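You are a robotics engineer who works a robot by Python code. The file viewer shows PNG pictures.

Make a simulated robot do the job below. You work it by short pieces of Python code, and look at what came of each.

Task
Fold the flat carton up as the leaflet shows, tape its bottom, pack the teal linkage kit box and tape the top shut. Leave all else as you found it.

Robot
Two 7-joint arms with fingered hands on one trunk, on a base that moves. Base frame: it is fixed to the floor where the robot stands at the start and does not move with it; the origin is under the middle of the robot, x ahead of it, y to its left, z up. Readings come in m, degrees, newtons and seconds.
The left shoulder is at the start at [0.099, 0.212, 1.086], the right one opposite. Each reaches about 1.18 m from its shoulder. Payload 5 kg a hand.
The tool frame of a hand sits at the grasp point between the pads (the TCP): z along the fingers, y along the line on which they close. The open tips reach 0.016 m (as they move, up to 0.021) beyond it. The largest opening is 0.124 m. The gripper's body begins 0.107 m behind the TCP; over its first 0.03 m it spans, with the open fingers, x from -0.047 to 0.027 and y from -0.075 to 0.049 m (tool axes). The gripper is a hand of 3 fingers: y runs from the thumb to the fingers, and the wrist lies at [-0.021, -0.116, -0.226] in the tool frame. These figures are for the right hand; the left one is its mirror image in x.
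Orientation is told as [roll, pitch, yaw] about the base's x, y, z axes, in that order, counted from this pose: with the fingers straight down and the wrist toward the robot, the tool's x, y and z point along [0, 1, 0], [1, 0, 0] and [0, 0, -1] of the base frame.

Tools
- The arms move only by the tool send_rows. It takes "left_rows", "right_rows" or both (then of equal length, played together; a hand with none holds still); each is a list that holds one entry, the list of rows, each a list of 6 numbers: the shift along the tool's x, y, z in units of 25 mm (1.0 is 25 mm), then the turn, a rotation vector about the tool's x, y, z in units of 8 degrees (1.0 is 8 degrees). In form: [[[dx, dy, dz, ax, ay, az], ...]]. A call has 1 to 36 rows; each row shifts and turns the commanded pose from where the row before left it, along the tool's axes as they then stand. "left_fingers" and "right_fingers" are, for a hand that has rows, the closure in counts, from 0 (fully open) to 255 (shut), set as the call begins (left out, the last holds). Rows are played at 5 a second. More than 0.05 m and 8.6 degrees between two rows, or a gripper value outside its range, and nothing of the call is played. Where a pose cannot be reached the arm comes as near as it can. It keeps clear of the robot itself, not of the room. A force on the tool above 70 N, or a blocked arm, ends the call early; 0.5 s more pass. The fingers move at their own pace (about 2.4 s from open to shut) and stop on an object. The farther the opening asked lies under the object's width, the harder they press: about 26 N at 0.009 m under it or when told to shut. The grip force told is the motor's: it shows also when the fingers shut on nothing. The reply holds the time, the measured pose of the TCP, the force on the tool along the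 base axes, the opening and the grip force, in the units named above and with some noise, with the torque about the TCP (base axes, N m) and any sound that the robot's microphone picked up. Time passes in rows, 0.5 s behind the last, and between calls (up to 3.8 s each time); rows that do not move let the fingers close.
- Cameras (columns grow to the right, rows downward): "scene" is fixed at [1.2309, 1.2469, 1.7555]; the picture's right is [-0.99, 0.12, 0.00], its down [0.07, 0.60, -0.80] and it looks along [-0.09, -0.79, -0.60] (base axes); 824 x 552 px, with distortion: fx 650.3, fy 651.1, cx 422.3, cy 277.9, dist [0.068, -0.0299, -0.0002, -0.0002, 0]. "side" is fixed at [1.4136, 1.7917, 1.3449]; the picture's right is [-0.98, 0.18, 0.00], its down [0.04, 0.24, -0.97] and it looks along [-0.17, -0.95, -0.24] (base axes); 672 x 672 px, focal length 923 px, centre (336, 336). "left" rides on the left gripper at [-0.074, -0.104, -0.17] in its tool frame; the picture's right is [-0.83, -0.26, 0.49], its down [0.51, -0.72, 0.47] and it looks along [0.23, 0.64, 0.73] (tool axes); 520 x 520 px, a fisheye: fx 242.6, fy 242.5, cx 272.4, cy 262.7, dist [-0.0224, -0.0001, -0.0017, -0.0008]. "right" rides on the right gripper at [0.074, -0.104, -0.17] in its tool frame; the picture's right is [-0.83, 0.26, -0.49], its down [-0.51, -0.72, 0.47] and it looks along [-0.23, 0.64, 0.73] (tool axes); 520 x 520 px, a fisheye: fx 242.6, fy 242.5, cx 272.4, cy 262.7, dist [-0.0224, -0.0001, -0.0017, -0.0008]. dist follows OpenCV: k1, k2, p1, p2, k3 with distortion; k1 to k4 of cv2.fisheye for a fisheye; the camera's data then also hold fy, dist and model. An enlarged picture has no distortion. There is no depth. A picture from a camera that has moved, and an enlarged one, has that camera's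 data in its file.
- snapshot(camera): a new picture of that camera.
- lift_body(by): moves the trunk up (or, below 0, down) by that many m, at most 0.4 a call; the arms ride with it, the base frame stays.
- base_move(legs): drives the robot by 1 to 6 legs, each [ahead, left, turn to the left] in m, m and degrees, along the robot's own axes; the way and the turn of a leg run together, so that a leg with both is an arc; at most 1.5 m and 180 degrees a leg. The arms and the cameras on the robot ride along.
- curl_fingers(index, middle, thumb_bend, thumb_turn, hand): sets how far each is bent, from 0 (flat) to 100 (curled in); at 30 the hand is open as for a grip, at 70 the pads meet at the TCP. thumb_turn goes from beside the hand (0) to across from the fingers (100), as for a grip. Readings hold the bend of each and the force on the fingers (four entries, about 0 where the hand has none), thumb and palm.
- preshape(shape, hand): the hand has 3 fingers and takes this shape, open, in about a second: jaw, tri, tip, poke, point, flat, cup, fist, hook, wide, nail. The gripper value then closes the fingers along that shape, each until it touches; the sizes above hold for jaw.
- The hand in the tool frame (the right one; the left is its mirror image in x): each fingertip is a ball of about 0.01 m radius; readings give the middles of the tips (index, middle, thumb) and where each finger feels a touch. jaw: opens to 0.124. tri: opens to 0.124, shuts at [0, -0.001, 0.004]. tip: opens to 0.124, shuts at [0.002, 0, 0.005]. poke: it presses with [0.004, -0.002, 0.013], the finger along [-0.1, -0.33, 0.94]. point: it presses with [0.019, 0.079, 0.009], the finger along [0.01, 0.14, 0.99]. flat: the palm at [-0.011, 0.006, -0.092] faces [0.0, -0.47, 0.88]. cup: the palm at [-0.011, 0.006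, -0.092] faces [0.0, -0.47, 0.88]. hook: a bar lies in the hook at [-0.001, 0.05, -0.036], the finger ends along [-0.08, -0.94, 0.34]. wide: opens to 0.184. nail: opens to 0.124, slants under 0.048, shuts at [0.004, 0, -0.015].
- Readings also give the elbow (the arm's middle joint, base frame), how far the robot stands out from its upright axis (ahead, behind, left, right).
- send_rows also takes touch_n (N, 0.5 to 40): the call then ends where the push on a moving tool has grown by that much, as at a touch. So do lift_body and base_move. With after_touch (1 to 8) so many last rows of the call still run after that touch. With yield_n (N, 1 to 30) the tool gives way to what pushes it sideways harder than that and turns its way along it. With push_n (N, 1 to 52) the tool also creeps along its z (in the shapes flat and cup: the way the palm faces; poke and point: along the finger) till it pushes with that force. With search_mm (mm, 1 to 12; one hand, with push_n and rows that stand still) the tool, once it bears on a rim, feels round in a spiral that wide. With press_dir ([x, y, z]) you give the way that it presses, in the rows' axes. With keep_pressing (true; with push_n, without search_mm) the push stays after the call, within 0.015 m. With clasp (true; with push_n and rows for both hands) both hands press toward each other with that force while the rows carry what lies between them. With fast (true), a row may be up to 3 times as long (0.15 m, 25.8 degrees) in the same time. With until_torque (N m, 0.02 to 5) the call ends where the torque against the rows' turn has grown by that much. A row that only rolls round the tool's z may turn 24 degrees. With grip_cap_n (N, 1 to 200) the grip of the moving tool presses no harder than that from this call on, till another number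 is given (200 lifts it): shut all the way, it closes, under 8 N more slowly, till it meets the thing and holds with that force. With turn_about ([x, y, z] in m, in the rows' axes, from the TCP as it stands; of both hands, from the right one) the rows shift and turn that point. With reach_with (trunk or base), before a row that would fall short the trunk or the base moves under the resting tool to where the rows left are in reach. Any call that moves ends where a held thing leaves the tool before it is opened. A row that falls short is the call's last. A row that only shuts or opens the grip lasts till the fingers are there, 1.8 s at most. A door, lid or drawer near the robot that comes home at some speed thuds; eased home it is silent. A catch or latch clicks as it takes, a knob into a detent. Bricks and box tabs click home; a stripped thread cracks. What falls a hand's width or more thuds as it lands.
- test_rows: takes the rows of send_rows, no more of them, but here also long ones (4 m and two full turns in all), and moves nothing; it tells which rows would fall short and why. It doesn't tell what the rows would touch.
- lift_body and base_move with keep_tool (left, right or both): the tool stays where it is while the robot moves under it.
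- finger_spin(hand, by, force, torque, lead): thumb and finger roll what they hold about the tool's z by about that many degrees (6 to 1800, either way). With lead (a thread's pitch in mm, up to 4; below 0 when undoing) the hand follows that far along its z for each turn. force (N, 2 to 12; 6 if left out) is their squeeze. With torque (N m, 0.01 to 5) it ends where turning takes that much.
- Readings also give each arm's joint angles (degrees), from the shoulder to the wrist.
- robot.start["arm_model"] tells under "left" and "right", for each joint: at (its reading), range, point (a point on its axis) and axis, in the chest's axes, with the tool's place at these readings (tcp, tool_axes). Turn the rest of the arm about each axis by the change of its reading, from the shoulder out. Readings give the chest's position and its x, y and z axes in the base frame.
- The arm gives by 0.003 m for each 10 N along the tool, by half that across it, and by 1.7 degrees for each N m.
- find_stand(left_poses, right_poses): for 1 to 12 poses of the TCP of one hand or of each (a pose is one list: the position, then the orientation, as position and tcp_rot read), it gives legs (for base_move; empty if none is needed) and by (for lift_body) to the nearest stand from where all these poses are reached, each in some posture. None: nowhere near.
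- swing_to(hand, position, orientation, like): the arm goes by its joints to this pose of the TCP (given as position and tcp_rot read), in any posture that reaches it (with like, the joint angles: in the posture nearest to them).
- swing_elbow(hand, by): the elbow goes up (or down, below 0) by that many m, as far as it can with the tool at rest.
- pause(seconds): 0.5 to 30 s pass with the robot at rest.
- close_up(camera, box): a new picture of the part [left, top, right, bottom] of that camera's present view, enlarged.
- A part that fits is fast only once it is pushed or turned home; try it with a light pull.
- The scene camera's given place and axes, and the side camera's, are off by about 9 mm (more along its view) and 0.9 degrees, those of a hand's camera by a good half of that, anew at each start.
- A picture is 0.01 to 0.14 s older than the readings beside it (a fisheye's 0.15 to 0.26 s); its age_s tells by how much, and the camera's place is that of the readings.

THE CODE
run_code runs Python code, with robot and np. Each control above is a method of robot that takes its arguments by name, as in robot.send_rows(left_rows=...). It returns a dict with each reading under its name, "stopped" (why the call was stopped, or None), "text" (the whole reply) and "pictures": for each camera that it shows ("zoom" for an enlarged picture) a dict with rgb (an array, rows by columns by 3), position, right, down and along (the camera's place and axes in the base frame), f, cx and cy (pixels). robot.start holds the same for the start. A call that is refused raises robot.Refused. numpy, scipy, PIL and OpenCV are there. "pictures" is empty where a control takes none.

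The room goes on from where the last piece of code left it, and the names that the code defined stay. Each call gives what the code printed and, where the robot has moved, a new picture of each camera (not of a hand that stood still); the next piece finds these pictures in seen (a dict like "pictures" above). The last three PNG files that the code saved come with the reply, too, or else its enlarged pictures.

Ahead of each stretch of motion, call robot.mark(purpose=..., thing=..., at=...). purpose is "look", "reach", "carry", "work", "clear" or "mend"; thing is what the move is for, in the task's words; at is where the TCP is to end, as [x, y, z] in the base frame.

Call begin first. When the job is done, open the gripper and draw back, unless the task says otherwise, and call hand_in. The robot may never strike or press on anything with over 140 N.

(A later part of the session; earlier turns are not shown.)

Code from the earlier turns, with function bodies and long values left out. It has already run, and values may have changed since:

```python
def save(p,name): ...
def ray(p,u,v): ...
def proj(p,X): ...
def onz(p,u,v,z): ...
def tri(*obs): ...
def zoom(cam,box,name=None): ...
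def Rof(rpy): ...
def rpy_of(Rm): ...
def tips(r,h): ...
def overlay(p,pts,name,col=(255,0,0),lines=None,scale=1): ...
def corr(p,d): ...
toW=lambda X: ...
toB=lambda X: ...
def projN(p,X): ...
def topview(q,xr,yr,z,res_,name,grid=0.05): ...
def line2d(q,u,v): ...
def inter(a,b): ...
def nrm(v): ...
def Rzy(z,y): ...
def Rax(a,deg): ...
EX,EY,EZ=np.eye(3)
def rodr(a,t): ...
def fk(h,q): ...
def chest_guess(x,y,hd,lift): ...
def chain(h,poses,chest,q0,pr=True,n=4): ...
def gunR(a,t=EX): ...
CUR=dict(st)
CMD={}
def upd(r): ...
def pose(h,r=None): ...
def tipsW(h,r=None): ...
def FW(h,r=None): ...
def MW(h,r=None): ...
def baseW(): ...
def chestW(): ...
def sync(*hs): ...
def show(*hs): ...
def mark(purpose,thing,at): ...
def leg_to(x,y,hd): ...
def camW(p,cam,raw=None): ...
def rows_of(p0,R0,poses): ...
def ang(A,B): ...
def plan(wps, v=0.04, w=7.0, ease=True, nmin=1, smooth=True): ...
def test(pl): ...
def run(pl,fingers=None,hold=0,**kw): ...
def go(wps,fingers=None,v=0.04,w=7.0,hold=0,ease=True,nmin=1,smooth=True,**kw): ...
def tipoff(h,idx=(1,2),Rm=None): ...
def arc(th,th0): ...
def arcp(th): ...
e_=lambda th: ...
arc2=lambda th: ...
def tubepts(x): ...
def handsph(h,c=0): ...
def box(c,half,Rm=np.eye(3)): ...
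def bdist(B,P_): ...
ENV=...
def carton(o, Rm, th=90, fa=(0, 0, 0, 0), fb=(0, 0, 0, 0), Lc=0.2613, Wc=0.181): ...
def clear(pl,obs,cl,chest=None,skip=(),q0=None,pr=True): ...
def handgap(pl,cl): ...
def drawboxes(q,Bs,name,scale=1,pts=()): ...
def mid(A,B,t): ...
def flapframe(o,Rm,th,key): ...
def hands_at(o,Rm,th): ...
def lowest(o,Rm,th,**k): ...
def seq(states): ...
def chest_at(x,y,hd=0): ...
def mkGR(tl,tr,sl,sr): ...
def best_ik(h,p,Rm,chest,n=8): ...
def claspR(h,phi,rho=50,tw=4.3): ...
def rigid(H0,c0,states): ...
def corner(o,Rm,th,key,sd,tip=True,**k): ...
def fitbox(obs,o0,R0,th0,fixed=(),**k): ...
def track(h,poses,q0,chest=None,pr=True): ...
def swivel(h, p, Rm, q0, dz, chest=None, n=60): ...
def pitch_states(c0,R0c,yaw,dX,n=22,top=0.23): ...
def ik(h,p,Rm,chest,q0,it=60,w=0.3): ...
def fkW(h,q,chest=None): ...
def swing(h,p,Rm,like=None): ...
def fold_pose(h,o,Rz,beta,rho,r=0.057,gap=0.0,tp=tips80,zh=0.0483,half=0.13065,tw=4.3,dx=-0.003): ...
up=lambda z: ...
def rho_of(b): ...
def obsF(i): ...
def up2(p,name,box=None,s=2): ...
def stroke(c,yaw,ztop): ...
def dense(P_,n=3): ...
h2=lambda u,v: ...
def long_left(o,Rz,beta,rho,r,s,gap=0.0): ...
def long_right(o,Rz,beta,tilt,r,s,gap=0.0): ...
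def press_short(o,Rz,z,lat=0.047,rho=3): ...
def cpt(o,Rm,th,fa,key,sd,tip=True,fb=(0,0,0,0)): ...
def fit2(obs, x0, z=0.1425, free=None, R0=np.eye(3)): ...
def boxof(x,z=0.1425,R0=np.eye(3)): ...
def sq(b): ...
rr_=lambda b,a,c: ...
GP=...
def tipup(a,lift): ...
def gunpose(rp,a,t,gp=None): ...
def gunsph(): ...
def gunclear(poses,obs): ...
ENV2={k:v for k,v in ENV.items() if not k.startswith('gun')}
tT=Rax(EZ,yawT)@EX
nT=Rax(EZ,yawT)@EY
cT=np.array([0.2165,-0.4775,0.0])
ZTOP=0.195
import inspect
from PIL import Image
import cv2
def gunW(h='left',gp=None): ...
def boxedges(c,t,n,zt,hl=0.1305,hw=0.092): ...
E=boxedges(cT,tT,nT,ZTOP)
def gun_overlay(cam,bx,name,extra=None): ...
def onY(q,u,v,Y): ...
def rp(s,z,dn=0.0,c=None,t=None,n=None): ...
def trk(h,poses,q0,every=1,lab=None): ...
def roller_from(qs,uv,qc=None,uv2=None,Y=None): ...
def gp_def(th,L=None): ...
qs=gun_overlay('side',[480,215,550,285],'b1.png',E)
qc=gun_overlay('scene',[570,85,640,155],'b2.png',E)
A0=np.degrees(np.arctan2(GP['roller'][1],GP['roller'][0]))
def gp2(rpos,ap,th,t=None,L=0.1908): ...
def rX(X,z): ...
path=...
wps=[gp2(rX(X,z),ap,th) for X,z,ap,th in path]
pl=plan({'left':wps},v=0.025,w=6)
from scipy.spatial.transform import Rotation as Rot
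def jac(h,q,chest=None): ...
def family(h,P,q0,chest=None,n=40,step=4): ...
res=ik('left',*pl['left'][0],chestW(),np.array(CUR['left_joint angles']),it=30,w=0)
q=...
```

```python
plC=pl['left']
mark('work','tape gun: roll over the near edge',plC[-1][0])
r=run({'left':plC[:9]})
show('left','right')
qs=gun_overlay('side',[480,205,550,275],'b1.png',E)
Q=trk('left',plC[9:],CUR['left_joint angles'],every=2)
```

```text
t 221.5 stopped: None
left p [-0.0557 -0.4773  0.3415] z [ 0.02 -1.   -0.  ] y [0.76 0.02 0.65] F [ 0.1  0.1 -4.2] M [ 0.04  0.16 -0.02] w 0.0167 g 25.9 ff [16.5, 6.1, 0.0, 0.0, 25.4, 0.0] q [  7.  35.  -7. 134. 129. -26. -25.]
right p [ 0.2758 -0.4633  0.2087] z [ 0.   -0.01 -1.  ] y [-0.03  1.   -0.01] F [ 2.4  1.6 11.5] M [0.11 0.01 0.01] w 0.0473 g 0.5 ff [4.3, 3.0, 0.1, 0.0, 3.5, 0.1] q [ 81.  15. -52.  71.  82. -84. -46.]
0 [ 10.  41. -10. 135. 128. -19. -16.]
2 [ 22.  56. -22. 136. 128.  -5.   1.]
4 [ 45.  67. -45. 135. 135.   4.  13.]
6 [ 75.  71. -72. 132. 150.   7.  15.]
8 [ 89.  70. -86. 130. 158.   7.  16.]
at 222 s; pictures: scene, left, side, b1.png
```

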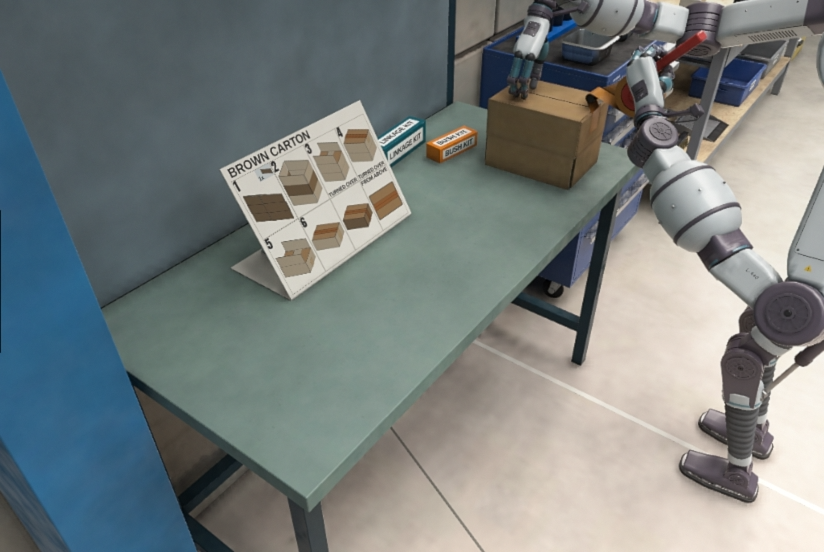

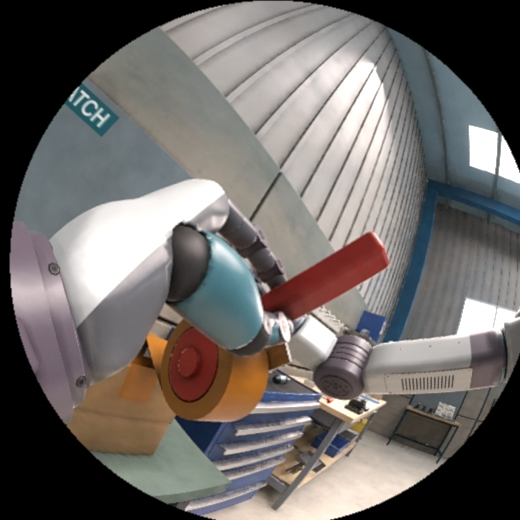

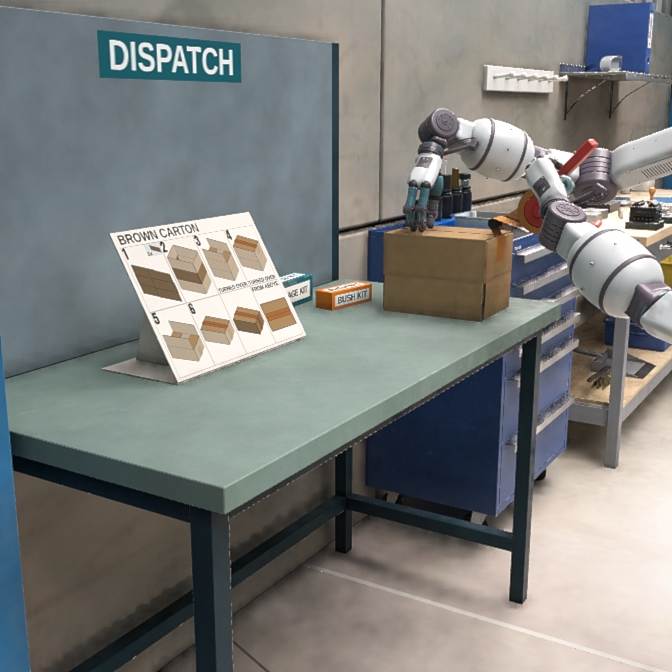

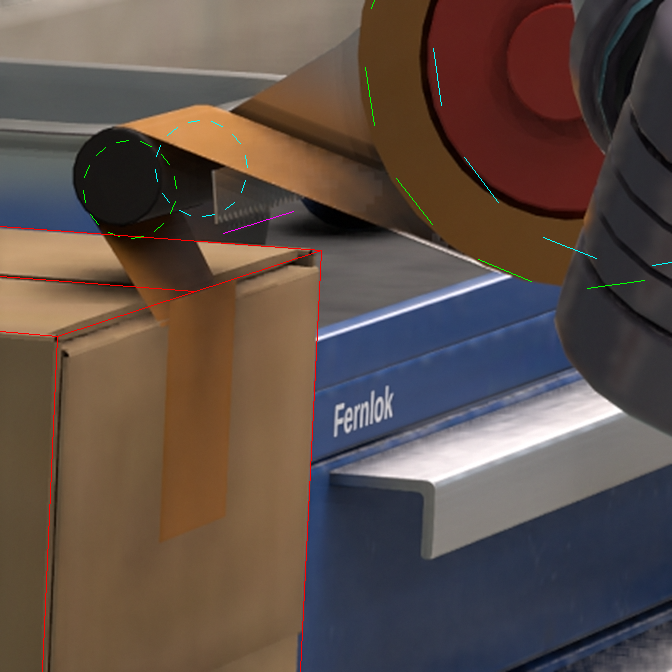

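```python
ro=roller_from(qs,(118,175))
r=upd(robot.swing_elbow(hand='left',by=-0.07))
show('left')
print(CMD['left'])
```

```text
roller [ 0.0975 -0.4545  0.2259] local [ 0.1877  0.0418 -0.0193] len 0.1923 deflection 1.4 a' 143.0
t 223.2 stopped: None
left p [-0.0565 -0.4766  0.3411] z [ 0.01 -1.   -0.  ] y [0.76 0.01 0.65] F [ 0.   0.4 -4. ] M [0.03 0.13 0.  ] w 0.0162 g 26.3 ff [17.7, 4.3, 0.0, 0.0, 24.5, 0.0] q [  7.  15.   4. 134. 108. -46.  -7.]
(array([-0.0565, -0.4768,  0.3419]), array([[ 0.6408,  0.7676,  0.0157],
       [ 0.0101,  0.0121, -0.9999],
       [-0.7677,  0.6408,  0.    ]]))
at 223 s; pictures: scene, side
```

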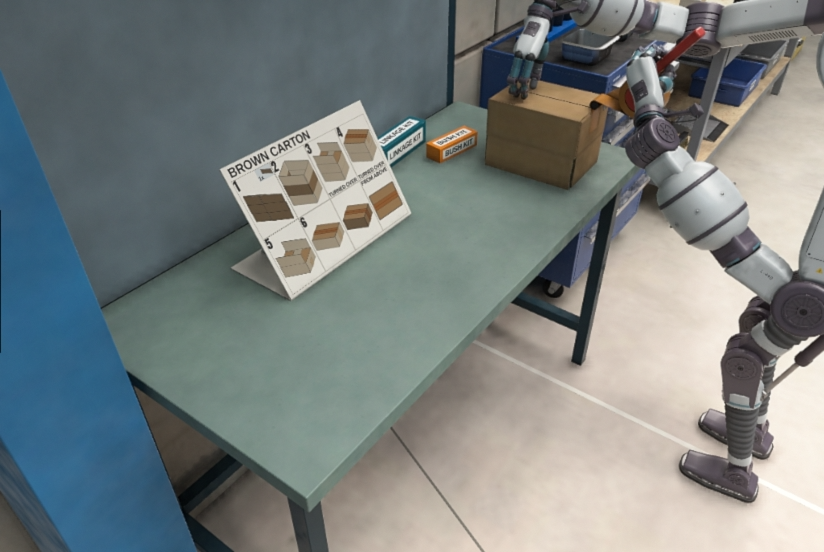

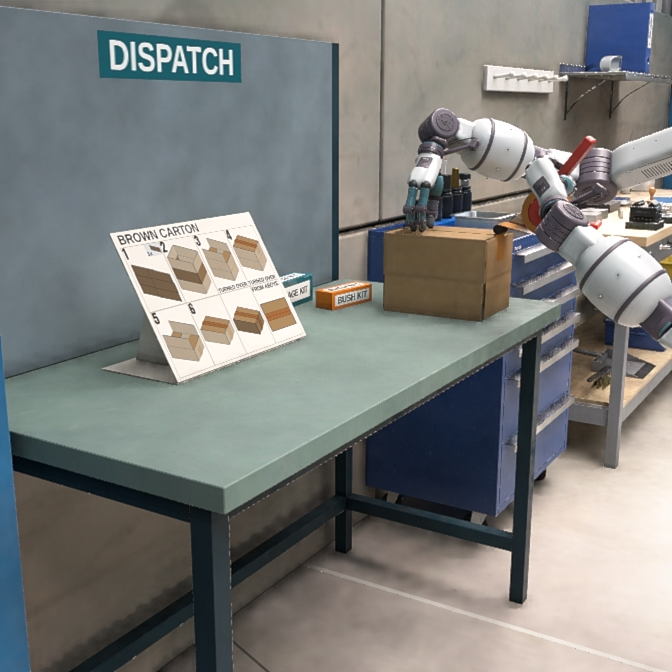

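```python
def find_roller(q,img,guess,rad):
    """centre of the dark roller face near the guess"""
    g=img.astype(float).max(2); H,Wd=g.shape
    best=None
    yy,xx=np.mgrid[0:H,0:Wd]
    dark=(g<48).astype(np.float32)
    k=np.zeros((int(2*rad+13),)*2,np.float32); c=k.shape[0]//2
    ky,kx=np.mgrid[0:k.shape[0],0:k.shape[1]]; rr=np.hypot(kx-c,ky-c)
    k[rr<=rad-1]=1; k[(rr>rad+1)&(rr<rad+6)&(kx-c<0.3*rad)]=-3
    sc=cv2.filter2D(dark,-1,k); sc[np.hypot(xx-guess[0],yy-guess[1])>4.5*rad]=-1e9
    v,u=np.unravel_index(np.argmax(sc),sc.shape); return u,v
def look(name='b1.png',half=35,extra=None,cam='side'):
    p,R=pose('left'); c=p+R@np.array([0.19,0.02,-0.0195])
    full=camW(robot.snapshot(camera=cam)['pictures'][cam],cam)
    u,v=np.array(proj(full,c)).ravel()
    bx=[int(u-half),int(v-half),int(u+half),int(v+half)]
    z=zoom(cam,bx); q=camW(z,cam); g=np.array(proj(q,c)).ravel()
    rad=0.0118*q['f']/np.linalg.norm(c-q['position'])
    uv=find_roller(q,z['rgb'],g,rad)
    a=roller_from(q,uv)
    img=z['rgb'].copy(); cv2.circle(img,(int(uv[0]),int(uv[1])),3,(0,255,0),1); Image.fromarray(img).save(name)
    return a,q
ro,qs=look()
```

```text
roller [ 0.084  -0.4549  0.2118] local [ 0.1897  0.0237 -0.0195] len 0.1911 deflection -4.0 a' 137.4
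at 223 s; pictures: b1.png
```

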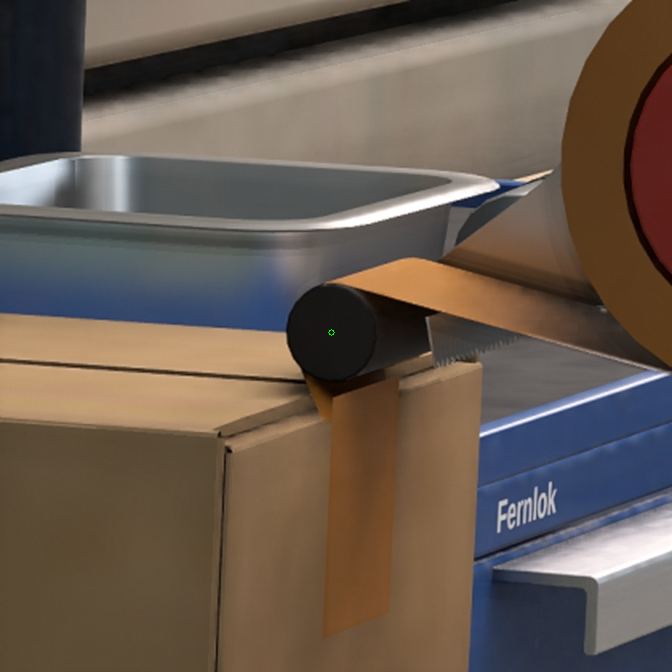

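```python
def arc(path,n,t=None,rfun=None):
    """path rows: (X,z,a',theta); eased, n rows"""
    P=np.array(path,float); s=np.linspace(0,1,len(P)); u=np.arange(1,n+1)/n; u=0.5*u+0.5*(0.5-0.5*np.cos(np.pi*u))
    out=[]
    for x in u:
        X,z,ap,th=[np.interp(x,s,P[:,k]) for k in range(4)]
        out.append(gp2((rfun or rX)(X,z),ap,th,t))
    return out
P_=arc([(0.084,0.2118,137.4,-4),(0.088,0.2115,115,-2),(0.092,0.2105,93,0)],9)
Q=trk('left',P_,CUR['left_joint angles'],every=2)
pl={'left':P_}; print(test(pl))
r=run(pl,hold=1)
show('left','right')
ro,qs=look()
```

```text
0 [  8.  17.   3. 135. 105. -44.  -1.]
2 [ 12.  24.   0. 136.  93. -38.  23.]
4 [ 20.  28.  -3. 135.  79. -40.  51.]
6 [ 27.  29.  -5. 133.  72. -48.  70.]
8 [ 32.  30.  -6. 130.  71. -53.  79.]
9 rows: every row is in reach
True
t 225.5 stopped: None
left p [ 0.0814 -0.4736  0.4059] z [ 0.02 -1.   -0.  ] y [ 0.99  0.02 -0.12] F [ 0.4 -0.  -3.8] M [ 0.07 -0.07 -0.01] w 0.0167 g 26.5 ff [17.3, 6.6, 0.1, 0.1, 23.5, 0.0] q [ 32.  28.  -5. 130.  70. -54.  78.]
right p [ 0.2757 -0.4633  0.2087] z [ 0.   -0.01 -1.  ] y [-0.03  1.   -0.01] F [ 2.1  1.6 10.8] M [ 0.11  0.03 -0.01] w 0.0473 g 0.3 ff [4.3, 3.1, 0.1, 0.0, 3.3, 0.0] q [ 81.  15. -52.  71.  82. -84. -46.]
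roller [ 0.0928 -0.4537  0.2126] local [ 0.1904  0.0355 -0.0194] len 0.1937 deflection -0.6 a' 93.4
at 226 s; pictures: scene, left, side, b1.png
```

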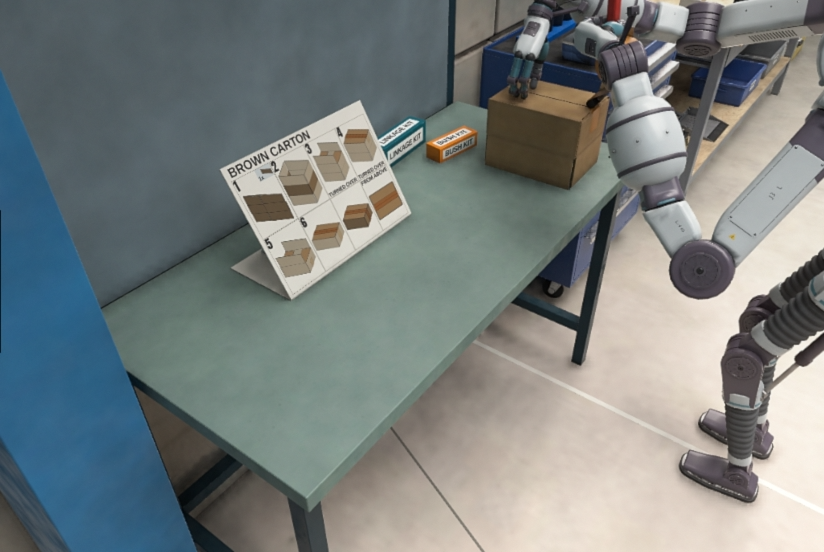

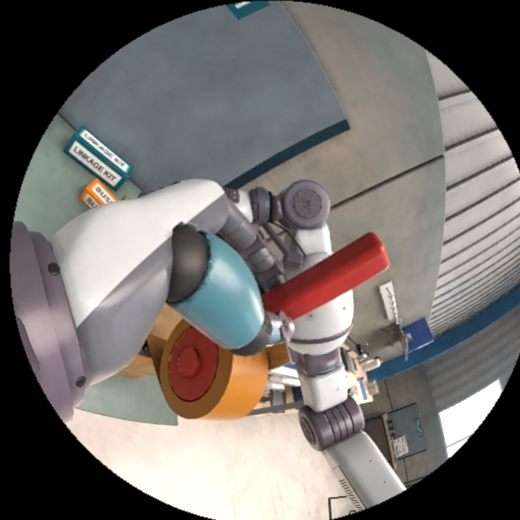

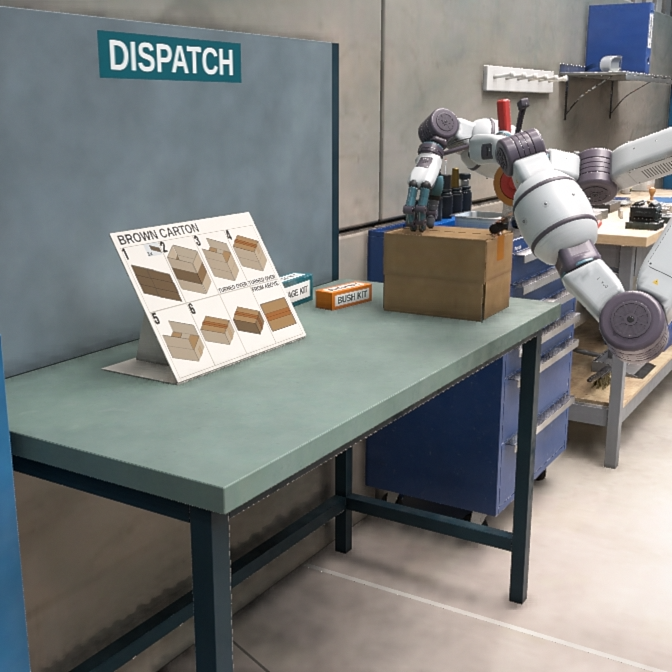

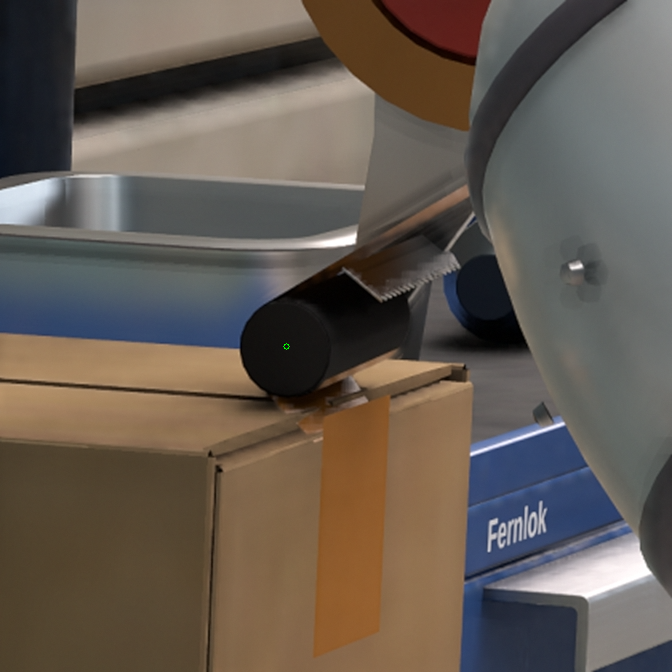

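```python
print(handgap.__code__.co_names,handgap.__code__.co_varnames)
pr=pose('right')
for X in (0.16,0.18,0.20,0.215):
  for ap in (95,100,105):
    Pl=gp2(rX(X,0.208),ap,-3,L=0.193)
    try:
        g=handgap({'left':[Pl],'right':[pr]},{'left':220,'right':156})
    except Exception as e: g=e
    print(X,ap,g)
print(ENV.__class__, ENV2.__class__)
```

```text
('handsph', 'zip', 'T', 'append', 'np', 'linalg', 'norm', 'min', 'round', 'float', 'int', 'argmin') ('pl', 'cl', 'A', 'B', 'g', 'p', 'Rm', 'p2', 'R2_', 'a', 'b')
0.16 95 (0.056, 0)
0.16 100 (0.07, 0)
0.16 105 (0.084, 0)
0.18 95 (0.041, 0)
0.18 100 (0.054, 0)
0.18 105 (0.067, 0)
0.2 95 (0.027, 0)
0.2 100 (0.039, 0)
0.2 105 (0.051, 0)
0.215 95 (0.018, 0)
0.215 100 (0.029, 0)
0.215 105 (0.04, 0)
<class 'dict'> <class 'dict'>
at 226 s; pictures: none, as the robot has not moved
```

```python
sync('left'); p0,R0=CMD['left']; print(p0)
pe,Re=gp2(rX(0.203,0.208),96,-2.5,L=0.193)
print(pe)
pe=np.array([pe[0],pe[1],p0[2]-0.005])
def slerpR(Ra,Rb,u): return Ra@Rot.from_rotvec(u*Rot.from_matrix(Ra.T@Rb).as_rotvec()).as_matrix()
pa=p0+np.array([0,-0.001,-0.004])
P_=[(p0+(pa-p0)*k/2,R0) for k in (1,2)]+[(pa,R0)]*3
n=15; u=np.arange(1,n+1)/n; u=0.6*u+0.4*(0.5-0.5*np.cos(np.pi*u))
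P_+=[(pa+(pe-pa)*x,slerpR(R0,Re,x)) for x in u]
mark('work','tape gun: roll the tape along the bottom seam',pe)
r=run({'left':P_},push_n=6,press_dir=list(map(float,R0.T@np.array([0,0,-1.]))))
show('left','right')
ro,qs=look()
qc=gun_overlay('scene',[500,50,620,150],'b2.png',E)
```

```text
[ 0.0814 -0.4736  0.4059]
[ 0.1827 -0.473   0.3999]
t 229.9 stopped: None
   heard: rip, rip, rip
left p [ 0.1824 -0.4723  0.3982] z [ 0.02 -1.   -0.  ] y [ 1.    0.02 -0.06] F [-1.2 -0.4  2.4] M [-0.02  0.16 -0.03] w 0.0164 g 26.4 ff [19.8, 2.9, 0.0, 0.0, 24.2, 0.0] q [ 40.  25.  -9. 115.  75. -51.  65.]
right p [ 0.2755 -0.4635  0.2086] z [ 0.   -0.01 -1.  ] y [-0.03  1.   -0.01] F [2.2 2.  9.8] M [ 0.13 -0.01 -0.01] w 0.0477 g 0.7 ff [4.5, 3.0, 0.0, 0.0, 2.9, 0.1] q [ 81.  15. -52.  71.  82. -84. -46.]
roller [ 0.1598 -0.4525  0.2078] local [ 0.1914 -0.0109 -0.0202] len 0.1917 deflection -14.4 a' 83.2
at 230 s; pictures: scene, left, side, b1.png, b2.png
```

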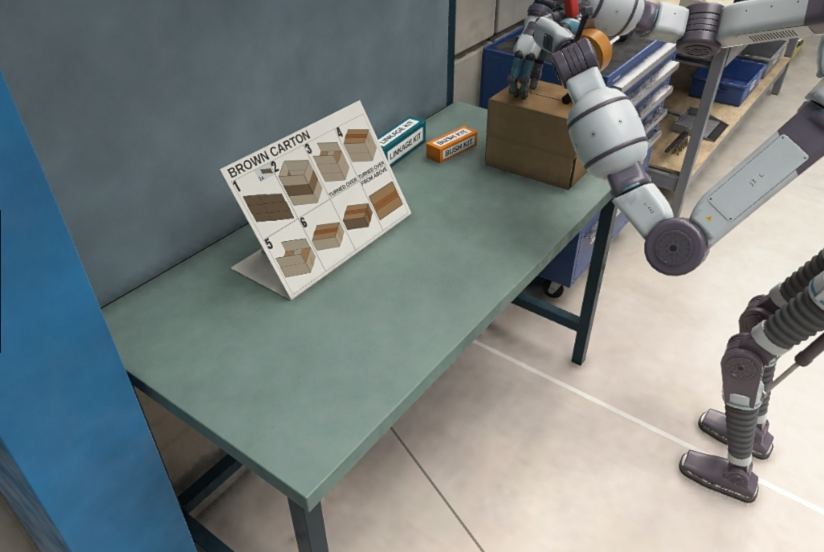

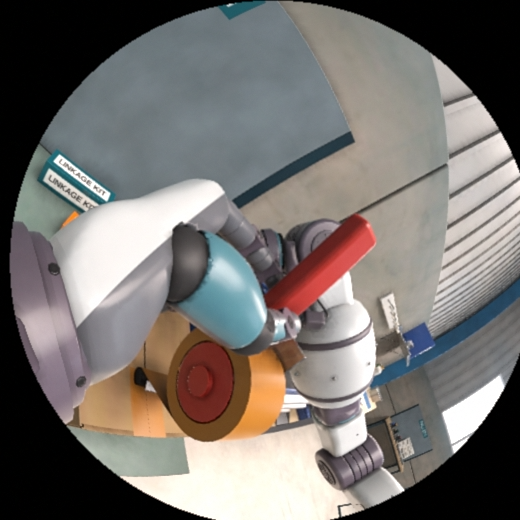

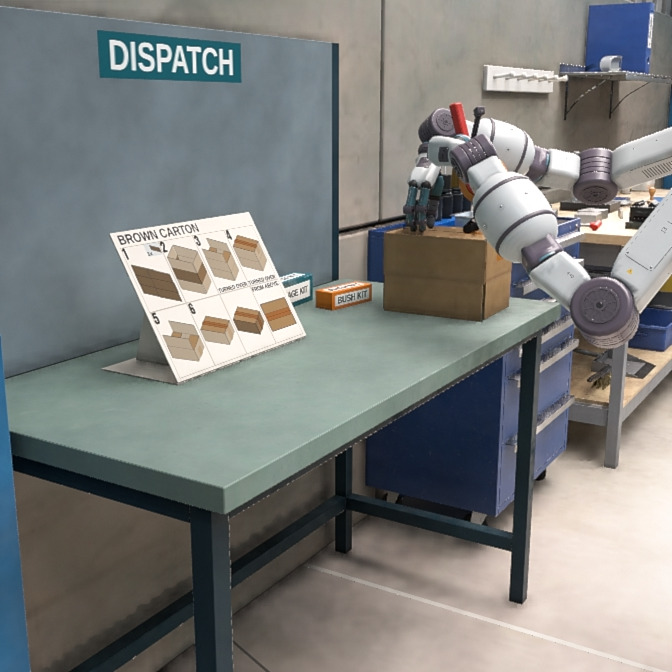

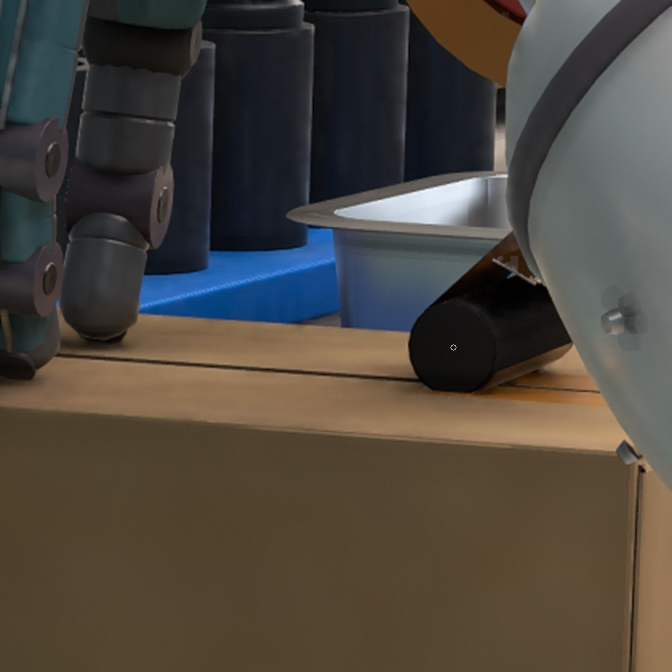

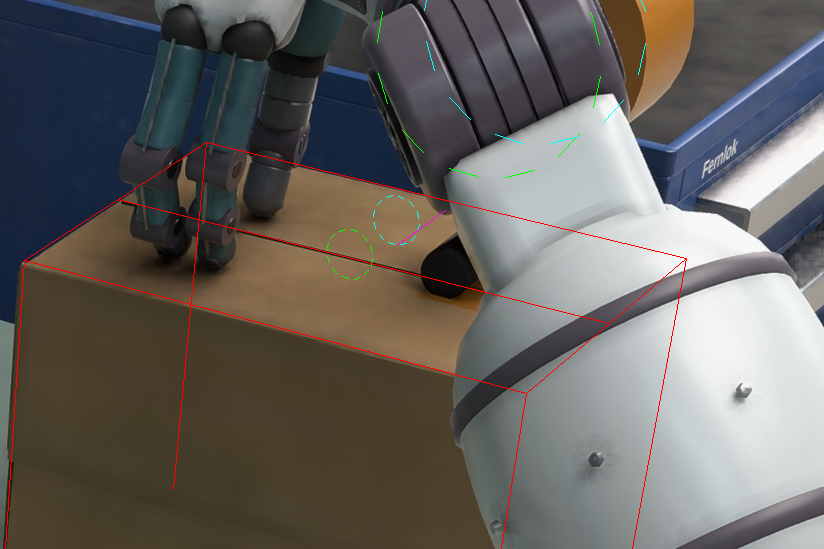

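```python
def handa(R=None,t=None):
    R=pose('left')[1] if R is None else R; t=tT if t is None else t
    return np.degrees(np.arctan2(-R[2,0],-R[:,0]@t))
sync('left'); p0,R0=CMD['left']; print(handa())
pe,Re=gp2(rX(0.215,0.208),101,-9,L=0.191); print(pe,handa(Re))
pe[2]=p0[2]-0.003
n=9; u=np.arange(1,n+1)/n; u=0.6*u+0.4*(0.5-0.5*np.cos(np.pi*u))
P_=[(p0+(pe-p0)*x+np.array([0,0,0.003*4*x*(1-x)]),slerpR(R0,Re,x)) for x in u]
r=run({'left':P_},push_n=6,press_dir=list(map(float,slerpR(R0,Re,0.5).T@np.array([0,0,-1.]))))
show('left','right')
ro,qs=look()
qc=gun_overlay('scene',[500,50,620,150],'b2.png',E)
zoom('right',[40,140,330,430],'b3.png');
```

```text
86.60000188757412
[ 0.1785 -0.4731  0.3955] 98.86600078935301
t 232.0 stopped: None
   heard: rip
left p [ 0.1775 -0.4739  0.3855] z [ 0.02 -1.    0.01] y [0.99 0.02 0.16] F [-3.2 -0.7  3.8] M [ 0.02 -0.09 -0.05] w 0.0168 g 26.2 ff [15.7, 7.2, 0.1, 0.0, 25.1, 0.0] q [ 37.  23.  -8. 113.  83. -44.  45.]
right p [ 0.2754 -0.4635  0.2086] z [ 0.   -0.01 -1.  ] y [-0.03  1.   -0.01] F [4.6 1.9 9.6] M [ 0.16 -0.   -0.03] w 0.0477 g 0.5 ff [4.6, 2.7, 0.0, 0.1, 4.7, 0.1] q [ 81.  15. -52.  71.  82. -83. -46.]
roller [ 0.2569 -0.4547  0.2128] local [ 0.1832  0.0504 -0.0191] len 0.1900 deflection 4.3 a' 114.7
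at 232 s; pictures: scene, left, side, b1.png, b2.png, b3.png
```

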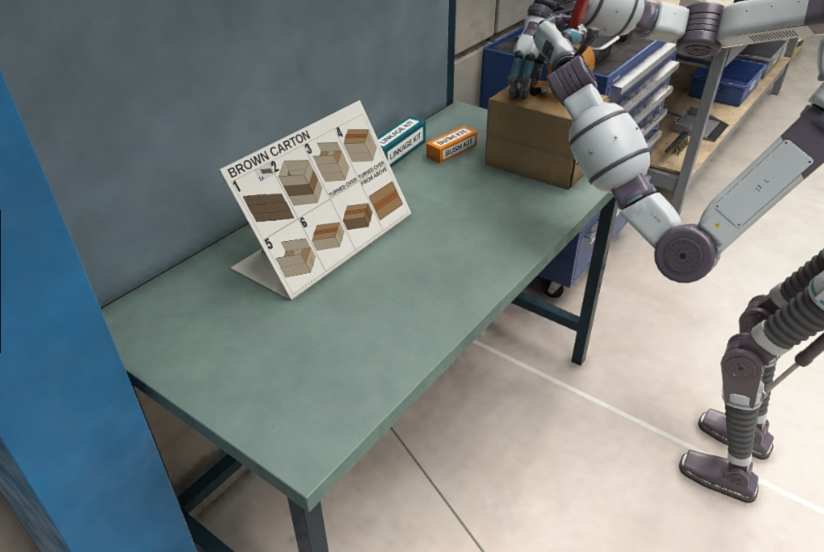

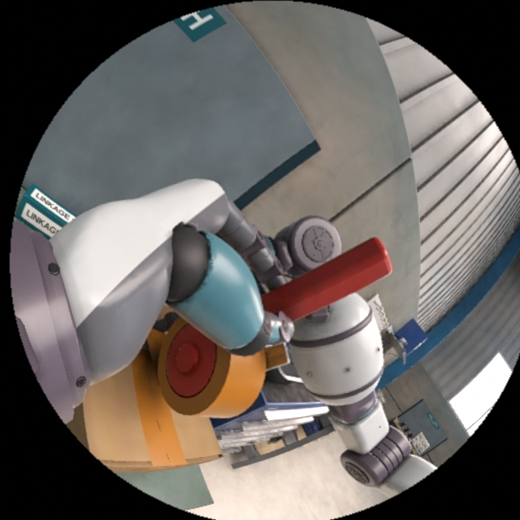

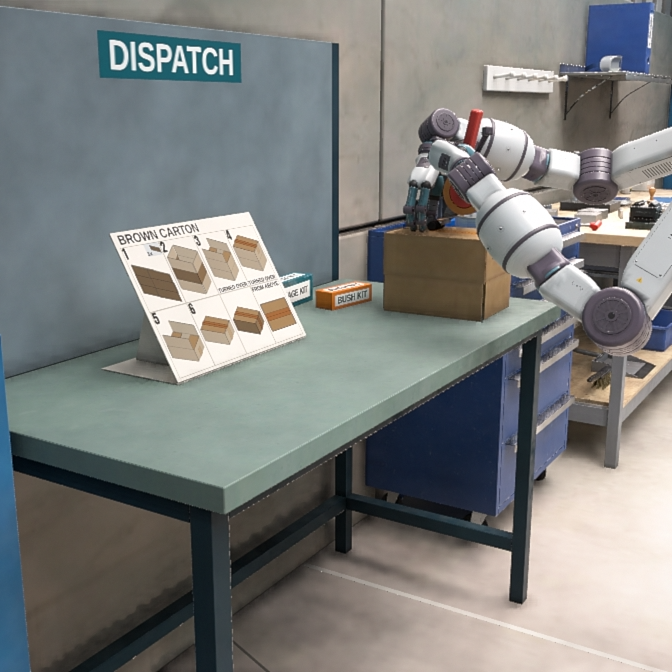

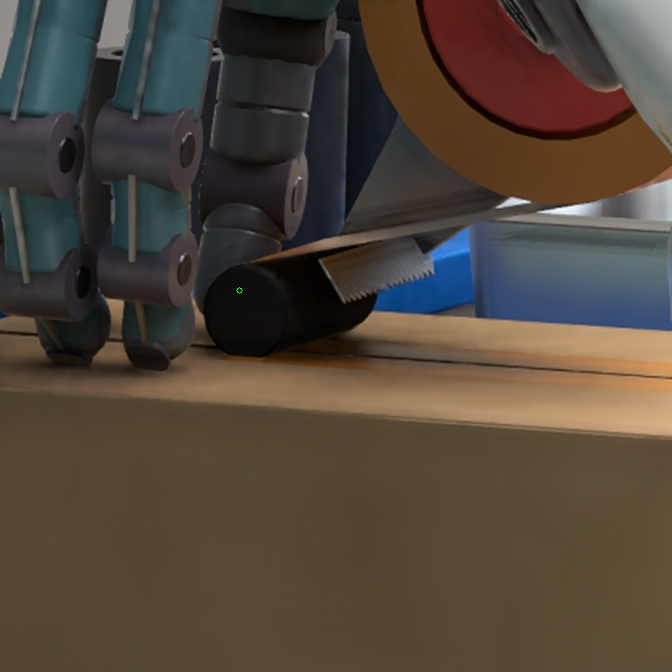

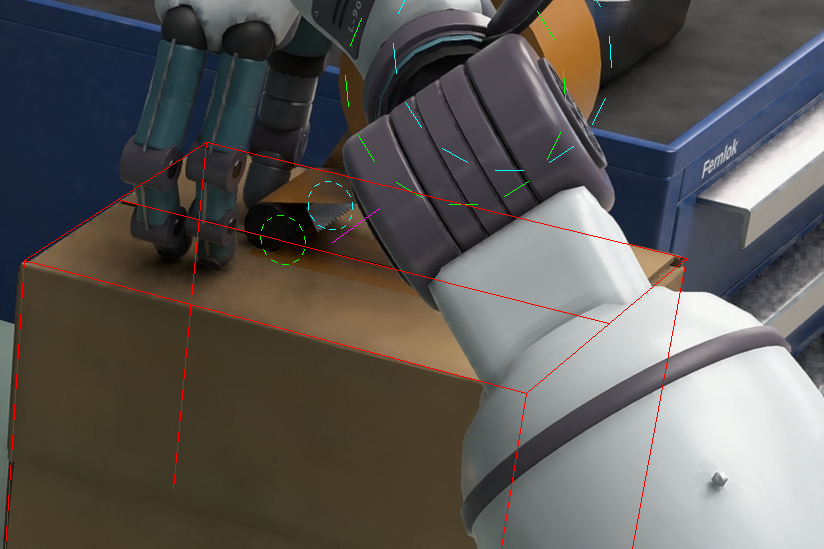

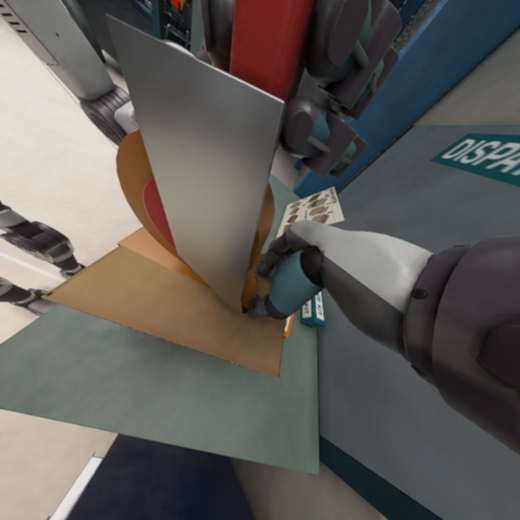

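```python
ro=roller_from(qs,(246,311))
def farpath(Xf,zt=0.195):
    # Xf: far wall outer face
    return [(Xf-0.06,zt+0.013,118,4),(Xf-0.01,zt+0.013,118,4),(Xf+0.003,zt+0.013,95,3),(Xf+0.011,zt+0.008,65,5),(Xf+0.014,zt-0.002,40,8),(Xf+0.014,zt-0.012,28,11),(Xf+0.014,zt-0.065,28,11)]
for drag in (0.06,0.08,0.10,0.12):
    Xf=0.351-drag
    P_=arc(farpath(Xf),30)
    print(drag); Q=track('left',P_,np.array(CUR['left_joint angles']))
    print('   TCP end',P_[-1][0], test({'left':[P_[-1]]}) if False else '')
```

```text
roller [ 0.2547 -0.4547  0.2076] local [ 0.188   0.0475 -0.0192] len 0.1939 deflection 3.0 a' 113.5
0.06
left end [ 93.   6. -28.   6.  83. -85.  78.] max step 10 min|q6| 43 max err 0.010 margins [ 75.  28. 119.   2.  78.  28.  81.]
   TCP end [ 0.4734 -0.4685  0.2196] 
0.08
left end [ 84.  11. -28.  27.  83. -86.  88.] max step 8 min|q6| 43 max err 0.000 margins [ 85.  34. 119.  24.  79.  27.  77.]
   TCP end [ 0.4534 -0.4688  0.2196] 
0.1
left end [ 79.  14. -28.  39.  84. -86.  94.] max step 10 min|q6| 42 max err 0.000 margins [ 90.  37. 119.  21.  79.  26.  73.]
   TCP end [ 0.4334 -0.4691  0.2196] 
0.12
left end [ 75.  16. -28.  47.  84. -87.  98.] max step 12 min|q6| 42 max err 0.000 margins [ 92.  39. 119.  19.  80.  26.  69.]
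   TCP end [ 0.4134 -0.4694  0.2196]
at 232 s; pictures: none, as the robot has not moved
```

```python
sync('left'); p0,R0=CMD['left']; pr,Rr=CMD['right']
n=10; u=np.arange(1,n+1)/n; u=0.3*u+0.7*(0.5-0.5*np.cos(np.pi*u))
D=-0.09*tT
L_=[(p0+np.array([0,0,0.002]),R0)]+[(p0+np.array([0,0,0.002])+D*x,R0) for x in u]
R_=[(pr+np.array([0,0,-0.0015]),Rr)]+[(pr+np.array([0,0,-0.0015])+D*x,Rr) for x in u]
pl={'left':L_,'right':R_}
print(test(pl))
mark('work','carton: draw it nearer so that the tape gun reaches its far wall',pose('right')[0]+D)
r=run(pl,hold=2)
show('left','right')
ro,qs=look()
cT2=cT+D
E=boxedges(cT2,tT,nT,ZTOP)
qc=gun_overlay('scene',[500,60,660,220],'b2.png',E); qs=gun_overlay('side',[400,190,560,350],'b3.png',E)
```

```text
11 rows: every row is in reach
True
t 234.7 stopped: None
   heard: rip, rip
left p [ 0.0907 -0.4758  0.3828] z [ 0.02 -1.    0.01] y [0.99 0.02 0.17] F [-1.1  0.1  0.7] M [ 0.02 -0.23 -0.02] w 0.0171 g 26.2 ff [16.2, 8.5, 0.0, 0.1, 25.6, 0.0] q [ 28.  26.  -5. 126.  79. -43.  51.]
right p [ 0.1866 -0.4641  0.2087] z [ 0.01 -0.01 -1.  ] y [-0.03  1.   -0.01] F [ 6.7  0.3 13.1] M [ 0.18 -0.03 -0.02] w 0.0474 g 0.4 ff [6.0, 3.0, 0.0, 0.0, 5.5, 0.0] q [ 75.  20. -51.  90.  80. -84. -35.]
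roller [ 0.1693 -0.4566  0.2079] local [ 0.1853  0.049  -0.0192] len 0.1917 deflection 3.7 a' 114.2
at 235 s; pictures: scene, right, left, side, b1.png, b2.png, b3.png
```

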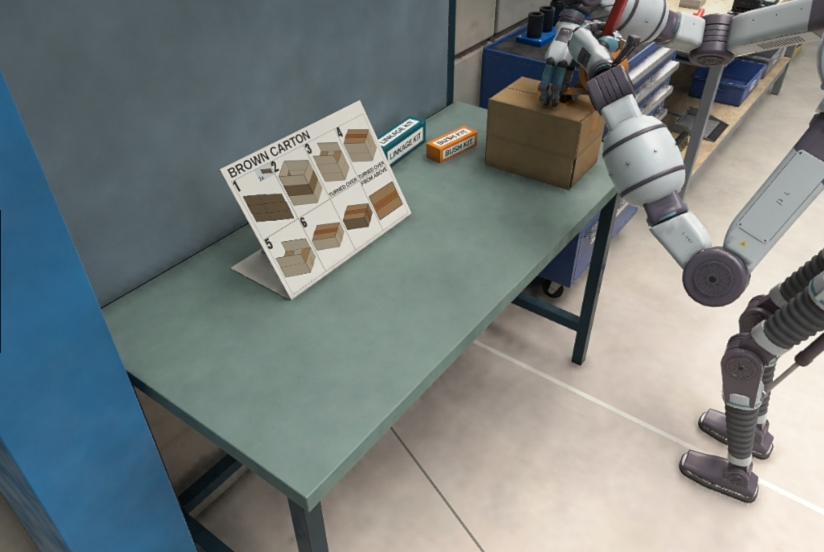

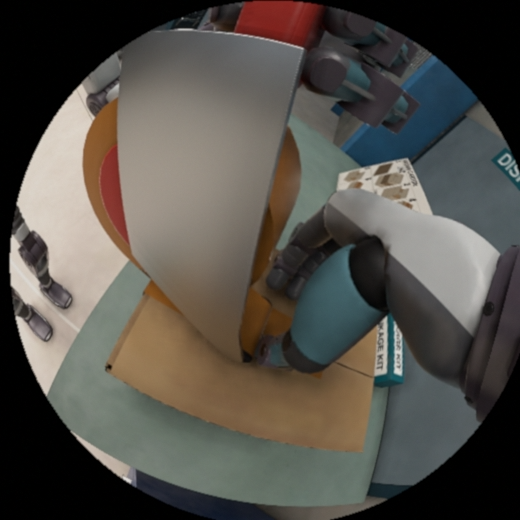

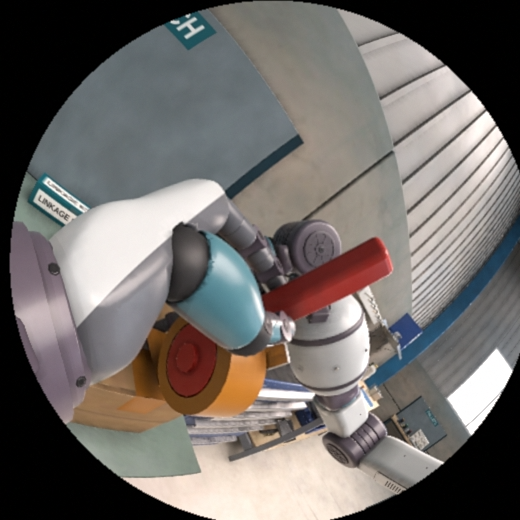

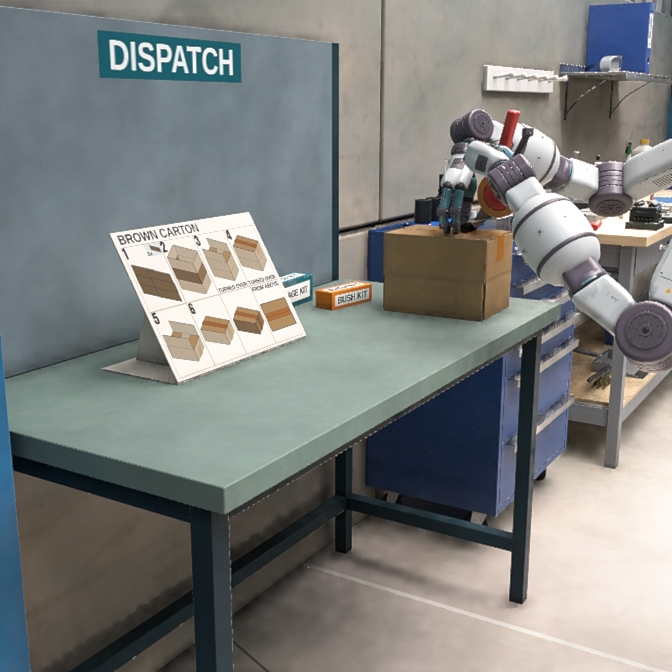

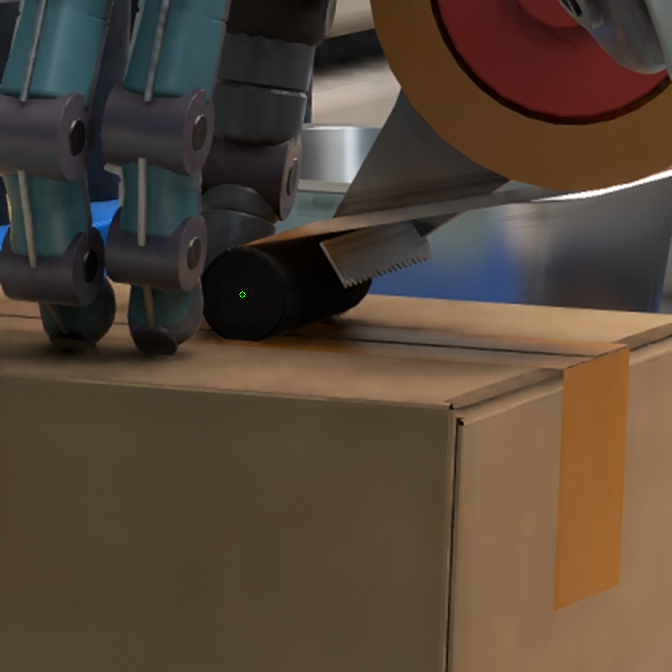

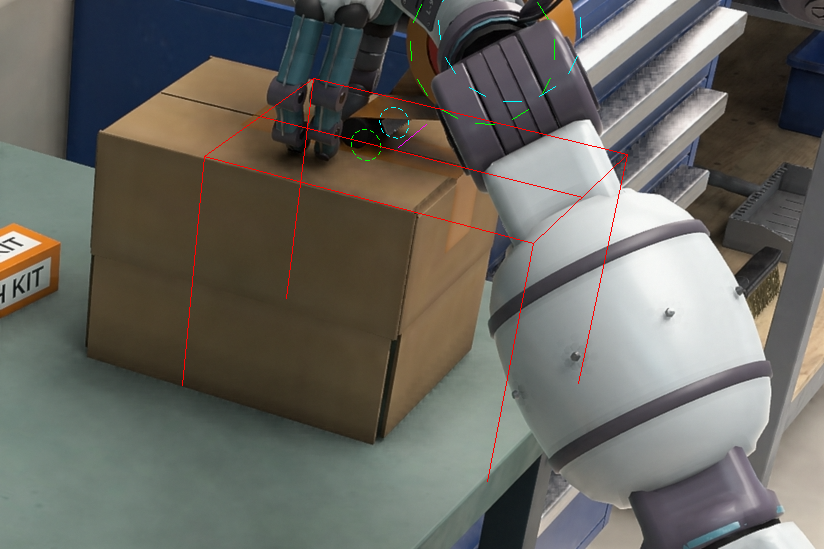

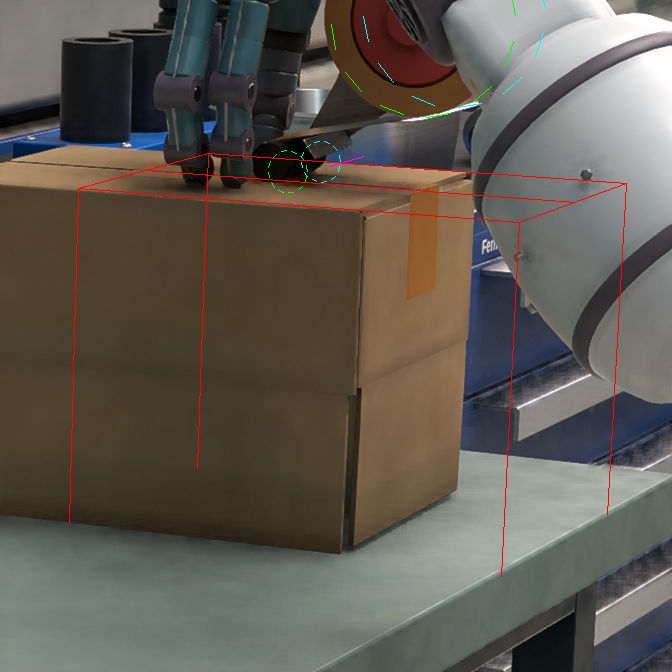

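```python
E=boxedges(cT,tT,nT,ZTOP)
zoom('side',[405,205,475,255],'b1.png'); zoom('scene',[505,70,585,125],'b2.png'); zoom('right',[215,290,355,400],'b3.png');
```

```text
at 235 s; pictures: b1.png, b2.png, b3.png
```

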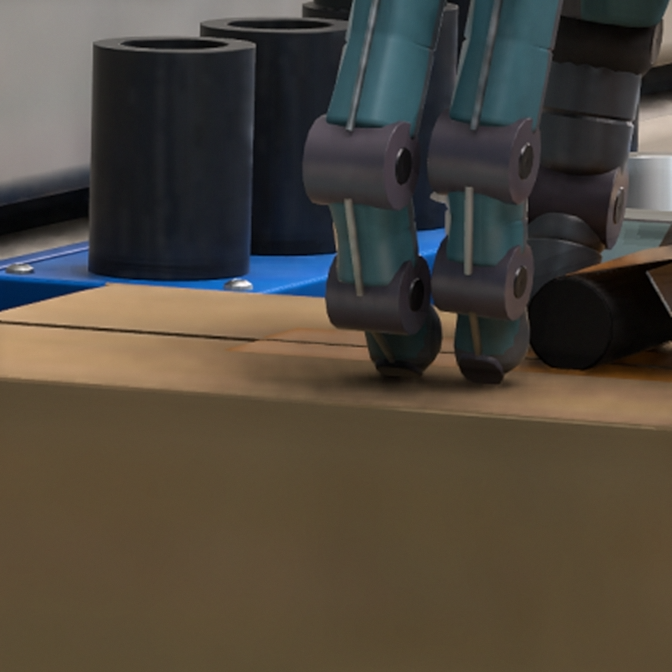

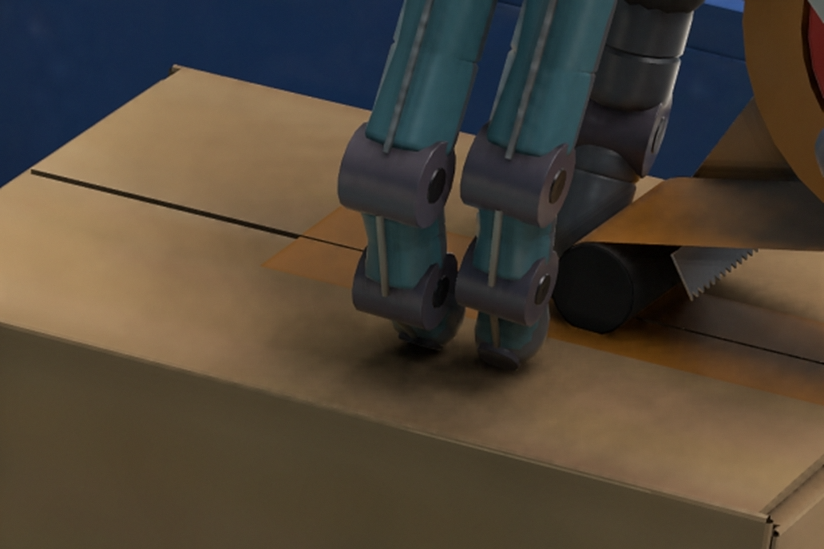

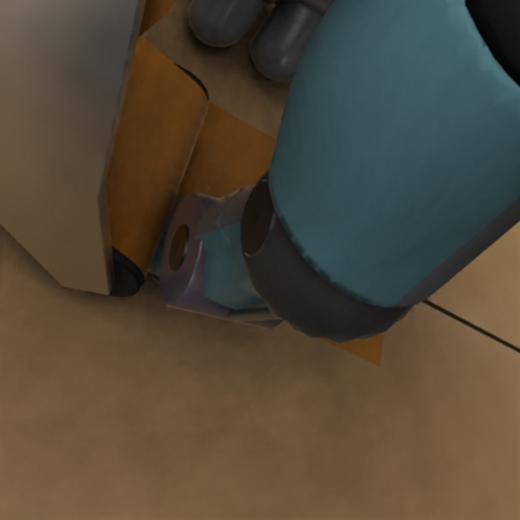

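```python
sync('left'); p0,R0=CMD['left']; pr,Rr=CMD['right']; prm,_=pose('right')
print(pr,prm)
RrN=Rax(EZ,0.9)@np.array([[-1,0,0],[0,1,0],[0,0,-1.]])
# right: lift, forward, aside
wR=[(np.array([prm[0]+0.012,pr[1],0.222]),Rr),(np.array([prm[0]+0.045,-0.478,0.232]),RrN),(np.array([prm[0]+0.05,-0.56,0.24]),RrN),(np.array([prm[0]+0.02,-0.635,0.24]),RrN)]
plR=plan({'right':wR},v=0.03,w=6)
print(len(plR['right']),test(plR))
print(handgap({'left':[(p0,R0)]*len(plR['right']),'right':plR['right']},{'left':220,'right':156}))
for P in plR['right']: print(P[0],end=' ')
Pend=gp2(rX(0.338,0.208),116,5,L=0.192); print(Pend, handa(Pend[1]))
for X in (0.11,0.12,0.135):
    Pr=(np.array([X,-0.468,0.209]),RrN)
    print(X,handgap({'left':[Pend],'right':[Pr]},{'left':220,'right':156}))
```

```text
[ 0.186  -0.4696  0.194 ] [ 0.1866 -0.4641  0.2087]
10 rows: every row is in reach
10 True
(0.025, 1)
[ 0.1886 -0.4696  0.2054] [ 0.198  -0.4696  0.2216] [ 0.2274 -0.4752  0.2305] [ 0.2338 -0.4908  0.235 ] [ 0.2358 -0.5214  0.2383] [ 0.2366 -0.5543  0.2399] [ 0.2335 -0.5816  0.24  ] [ 0.2227 -0.608   0.24  ] [ 0.2123 -0.6261  0.24  ] [ 0.2066 -0.635   0.24  ] (array([ 0.2538, -0.4719,  0.3806]), array([[ 0.1713,  0.9851,  0.0157],
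       [ 0.0027,  0.0155, -0.9999],
       [-0.9852,  0.1713,  0.    ]])) 99.86600078935301
0.11 (0.05, 0)
0.12 (0.042, 0)
0.135 (0.03, 0)
at 235 s; pictures: scene, side
```

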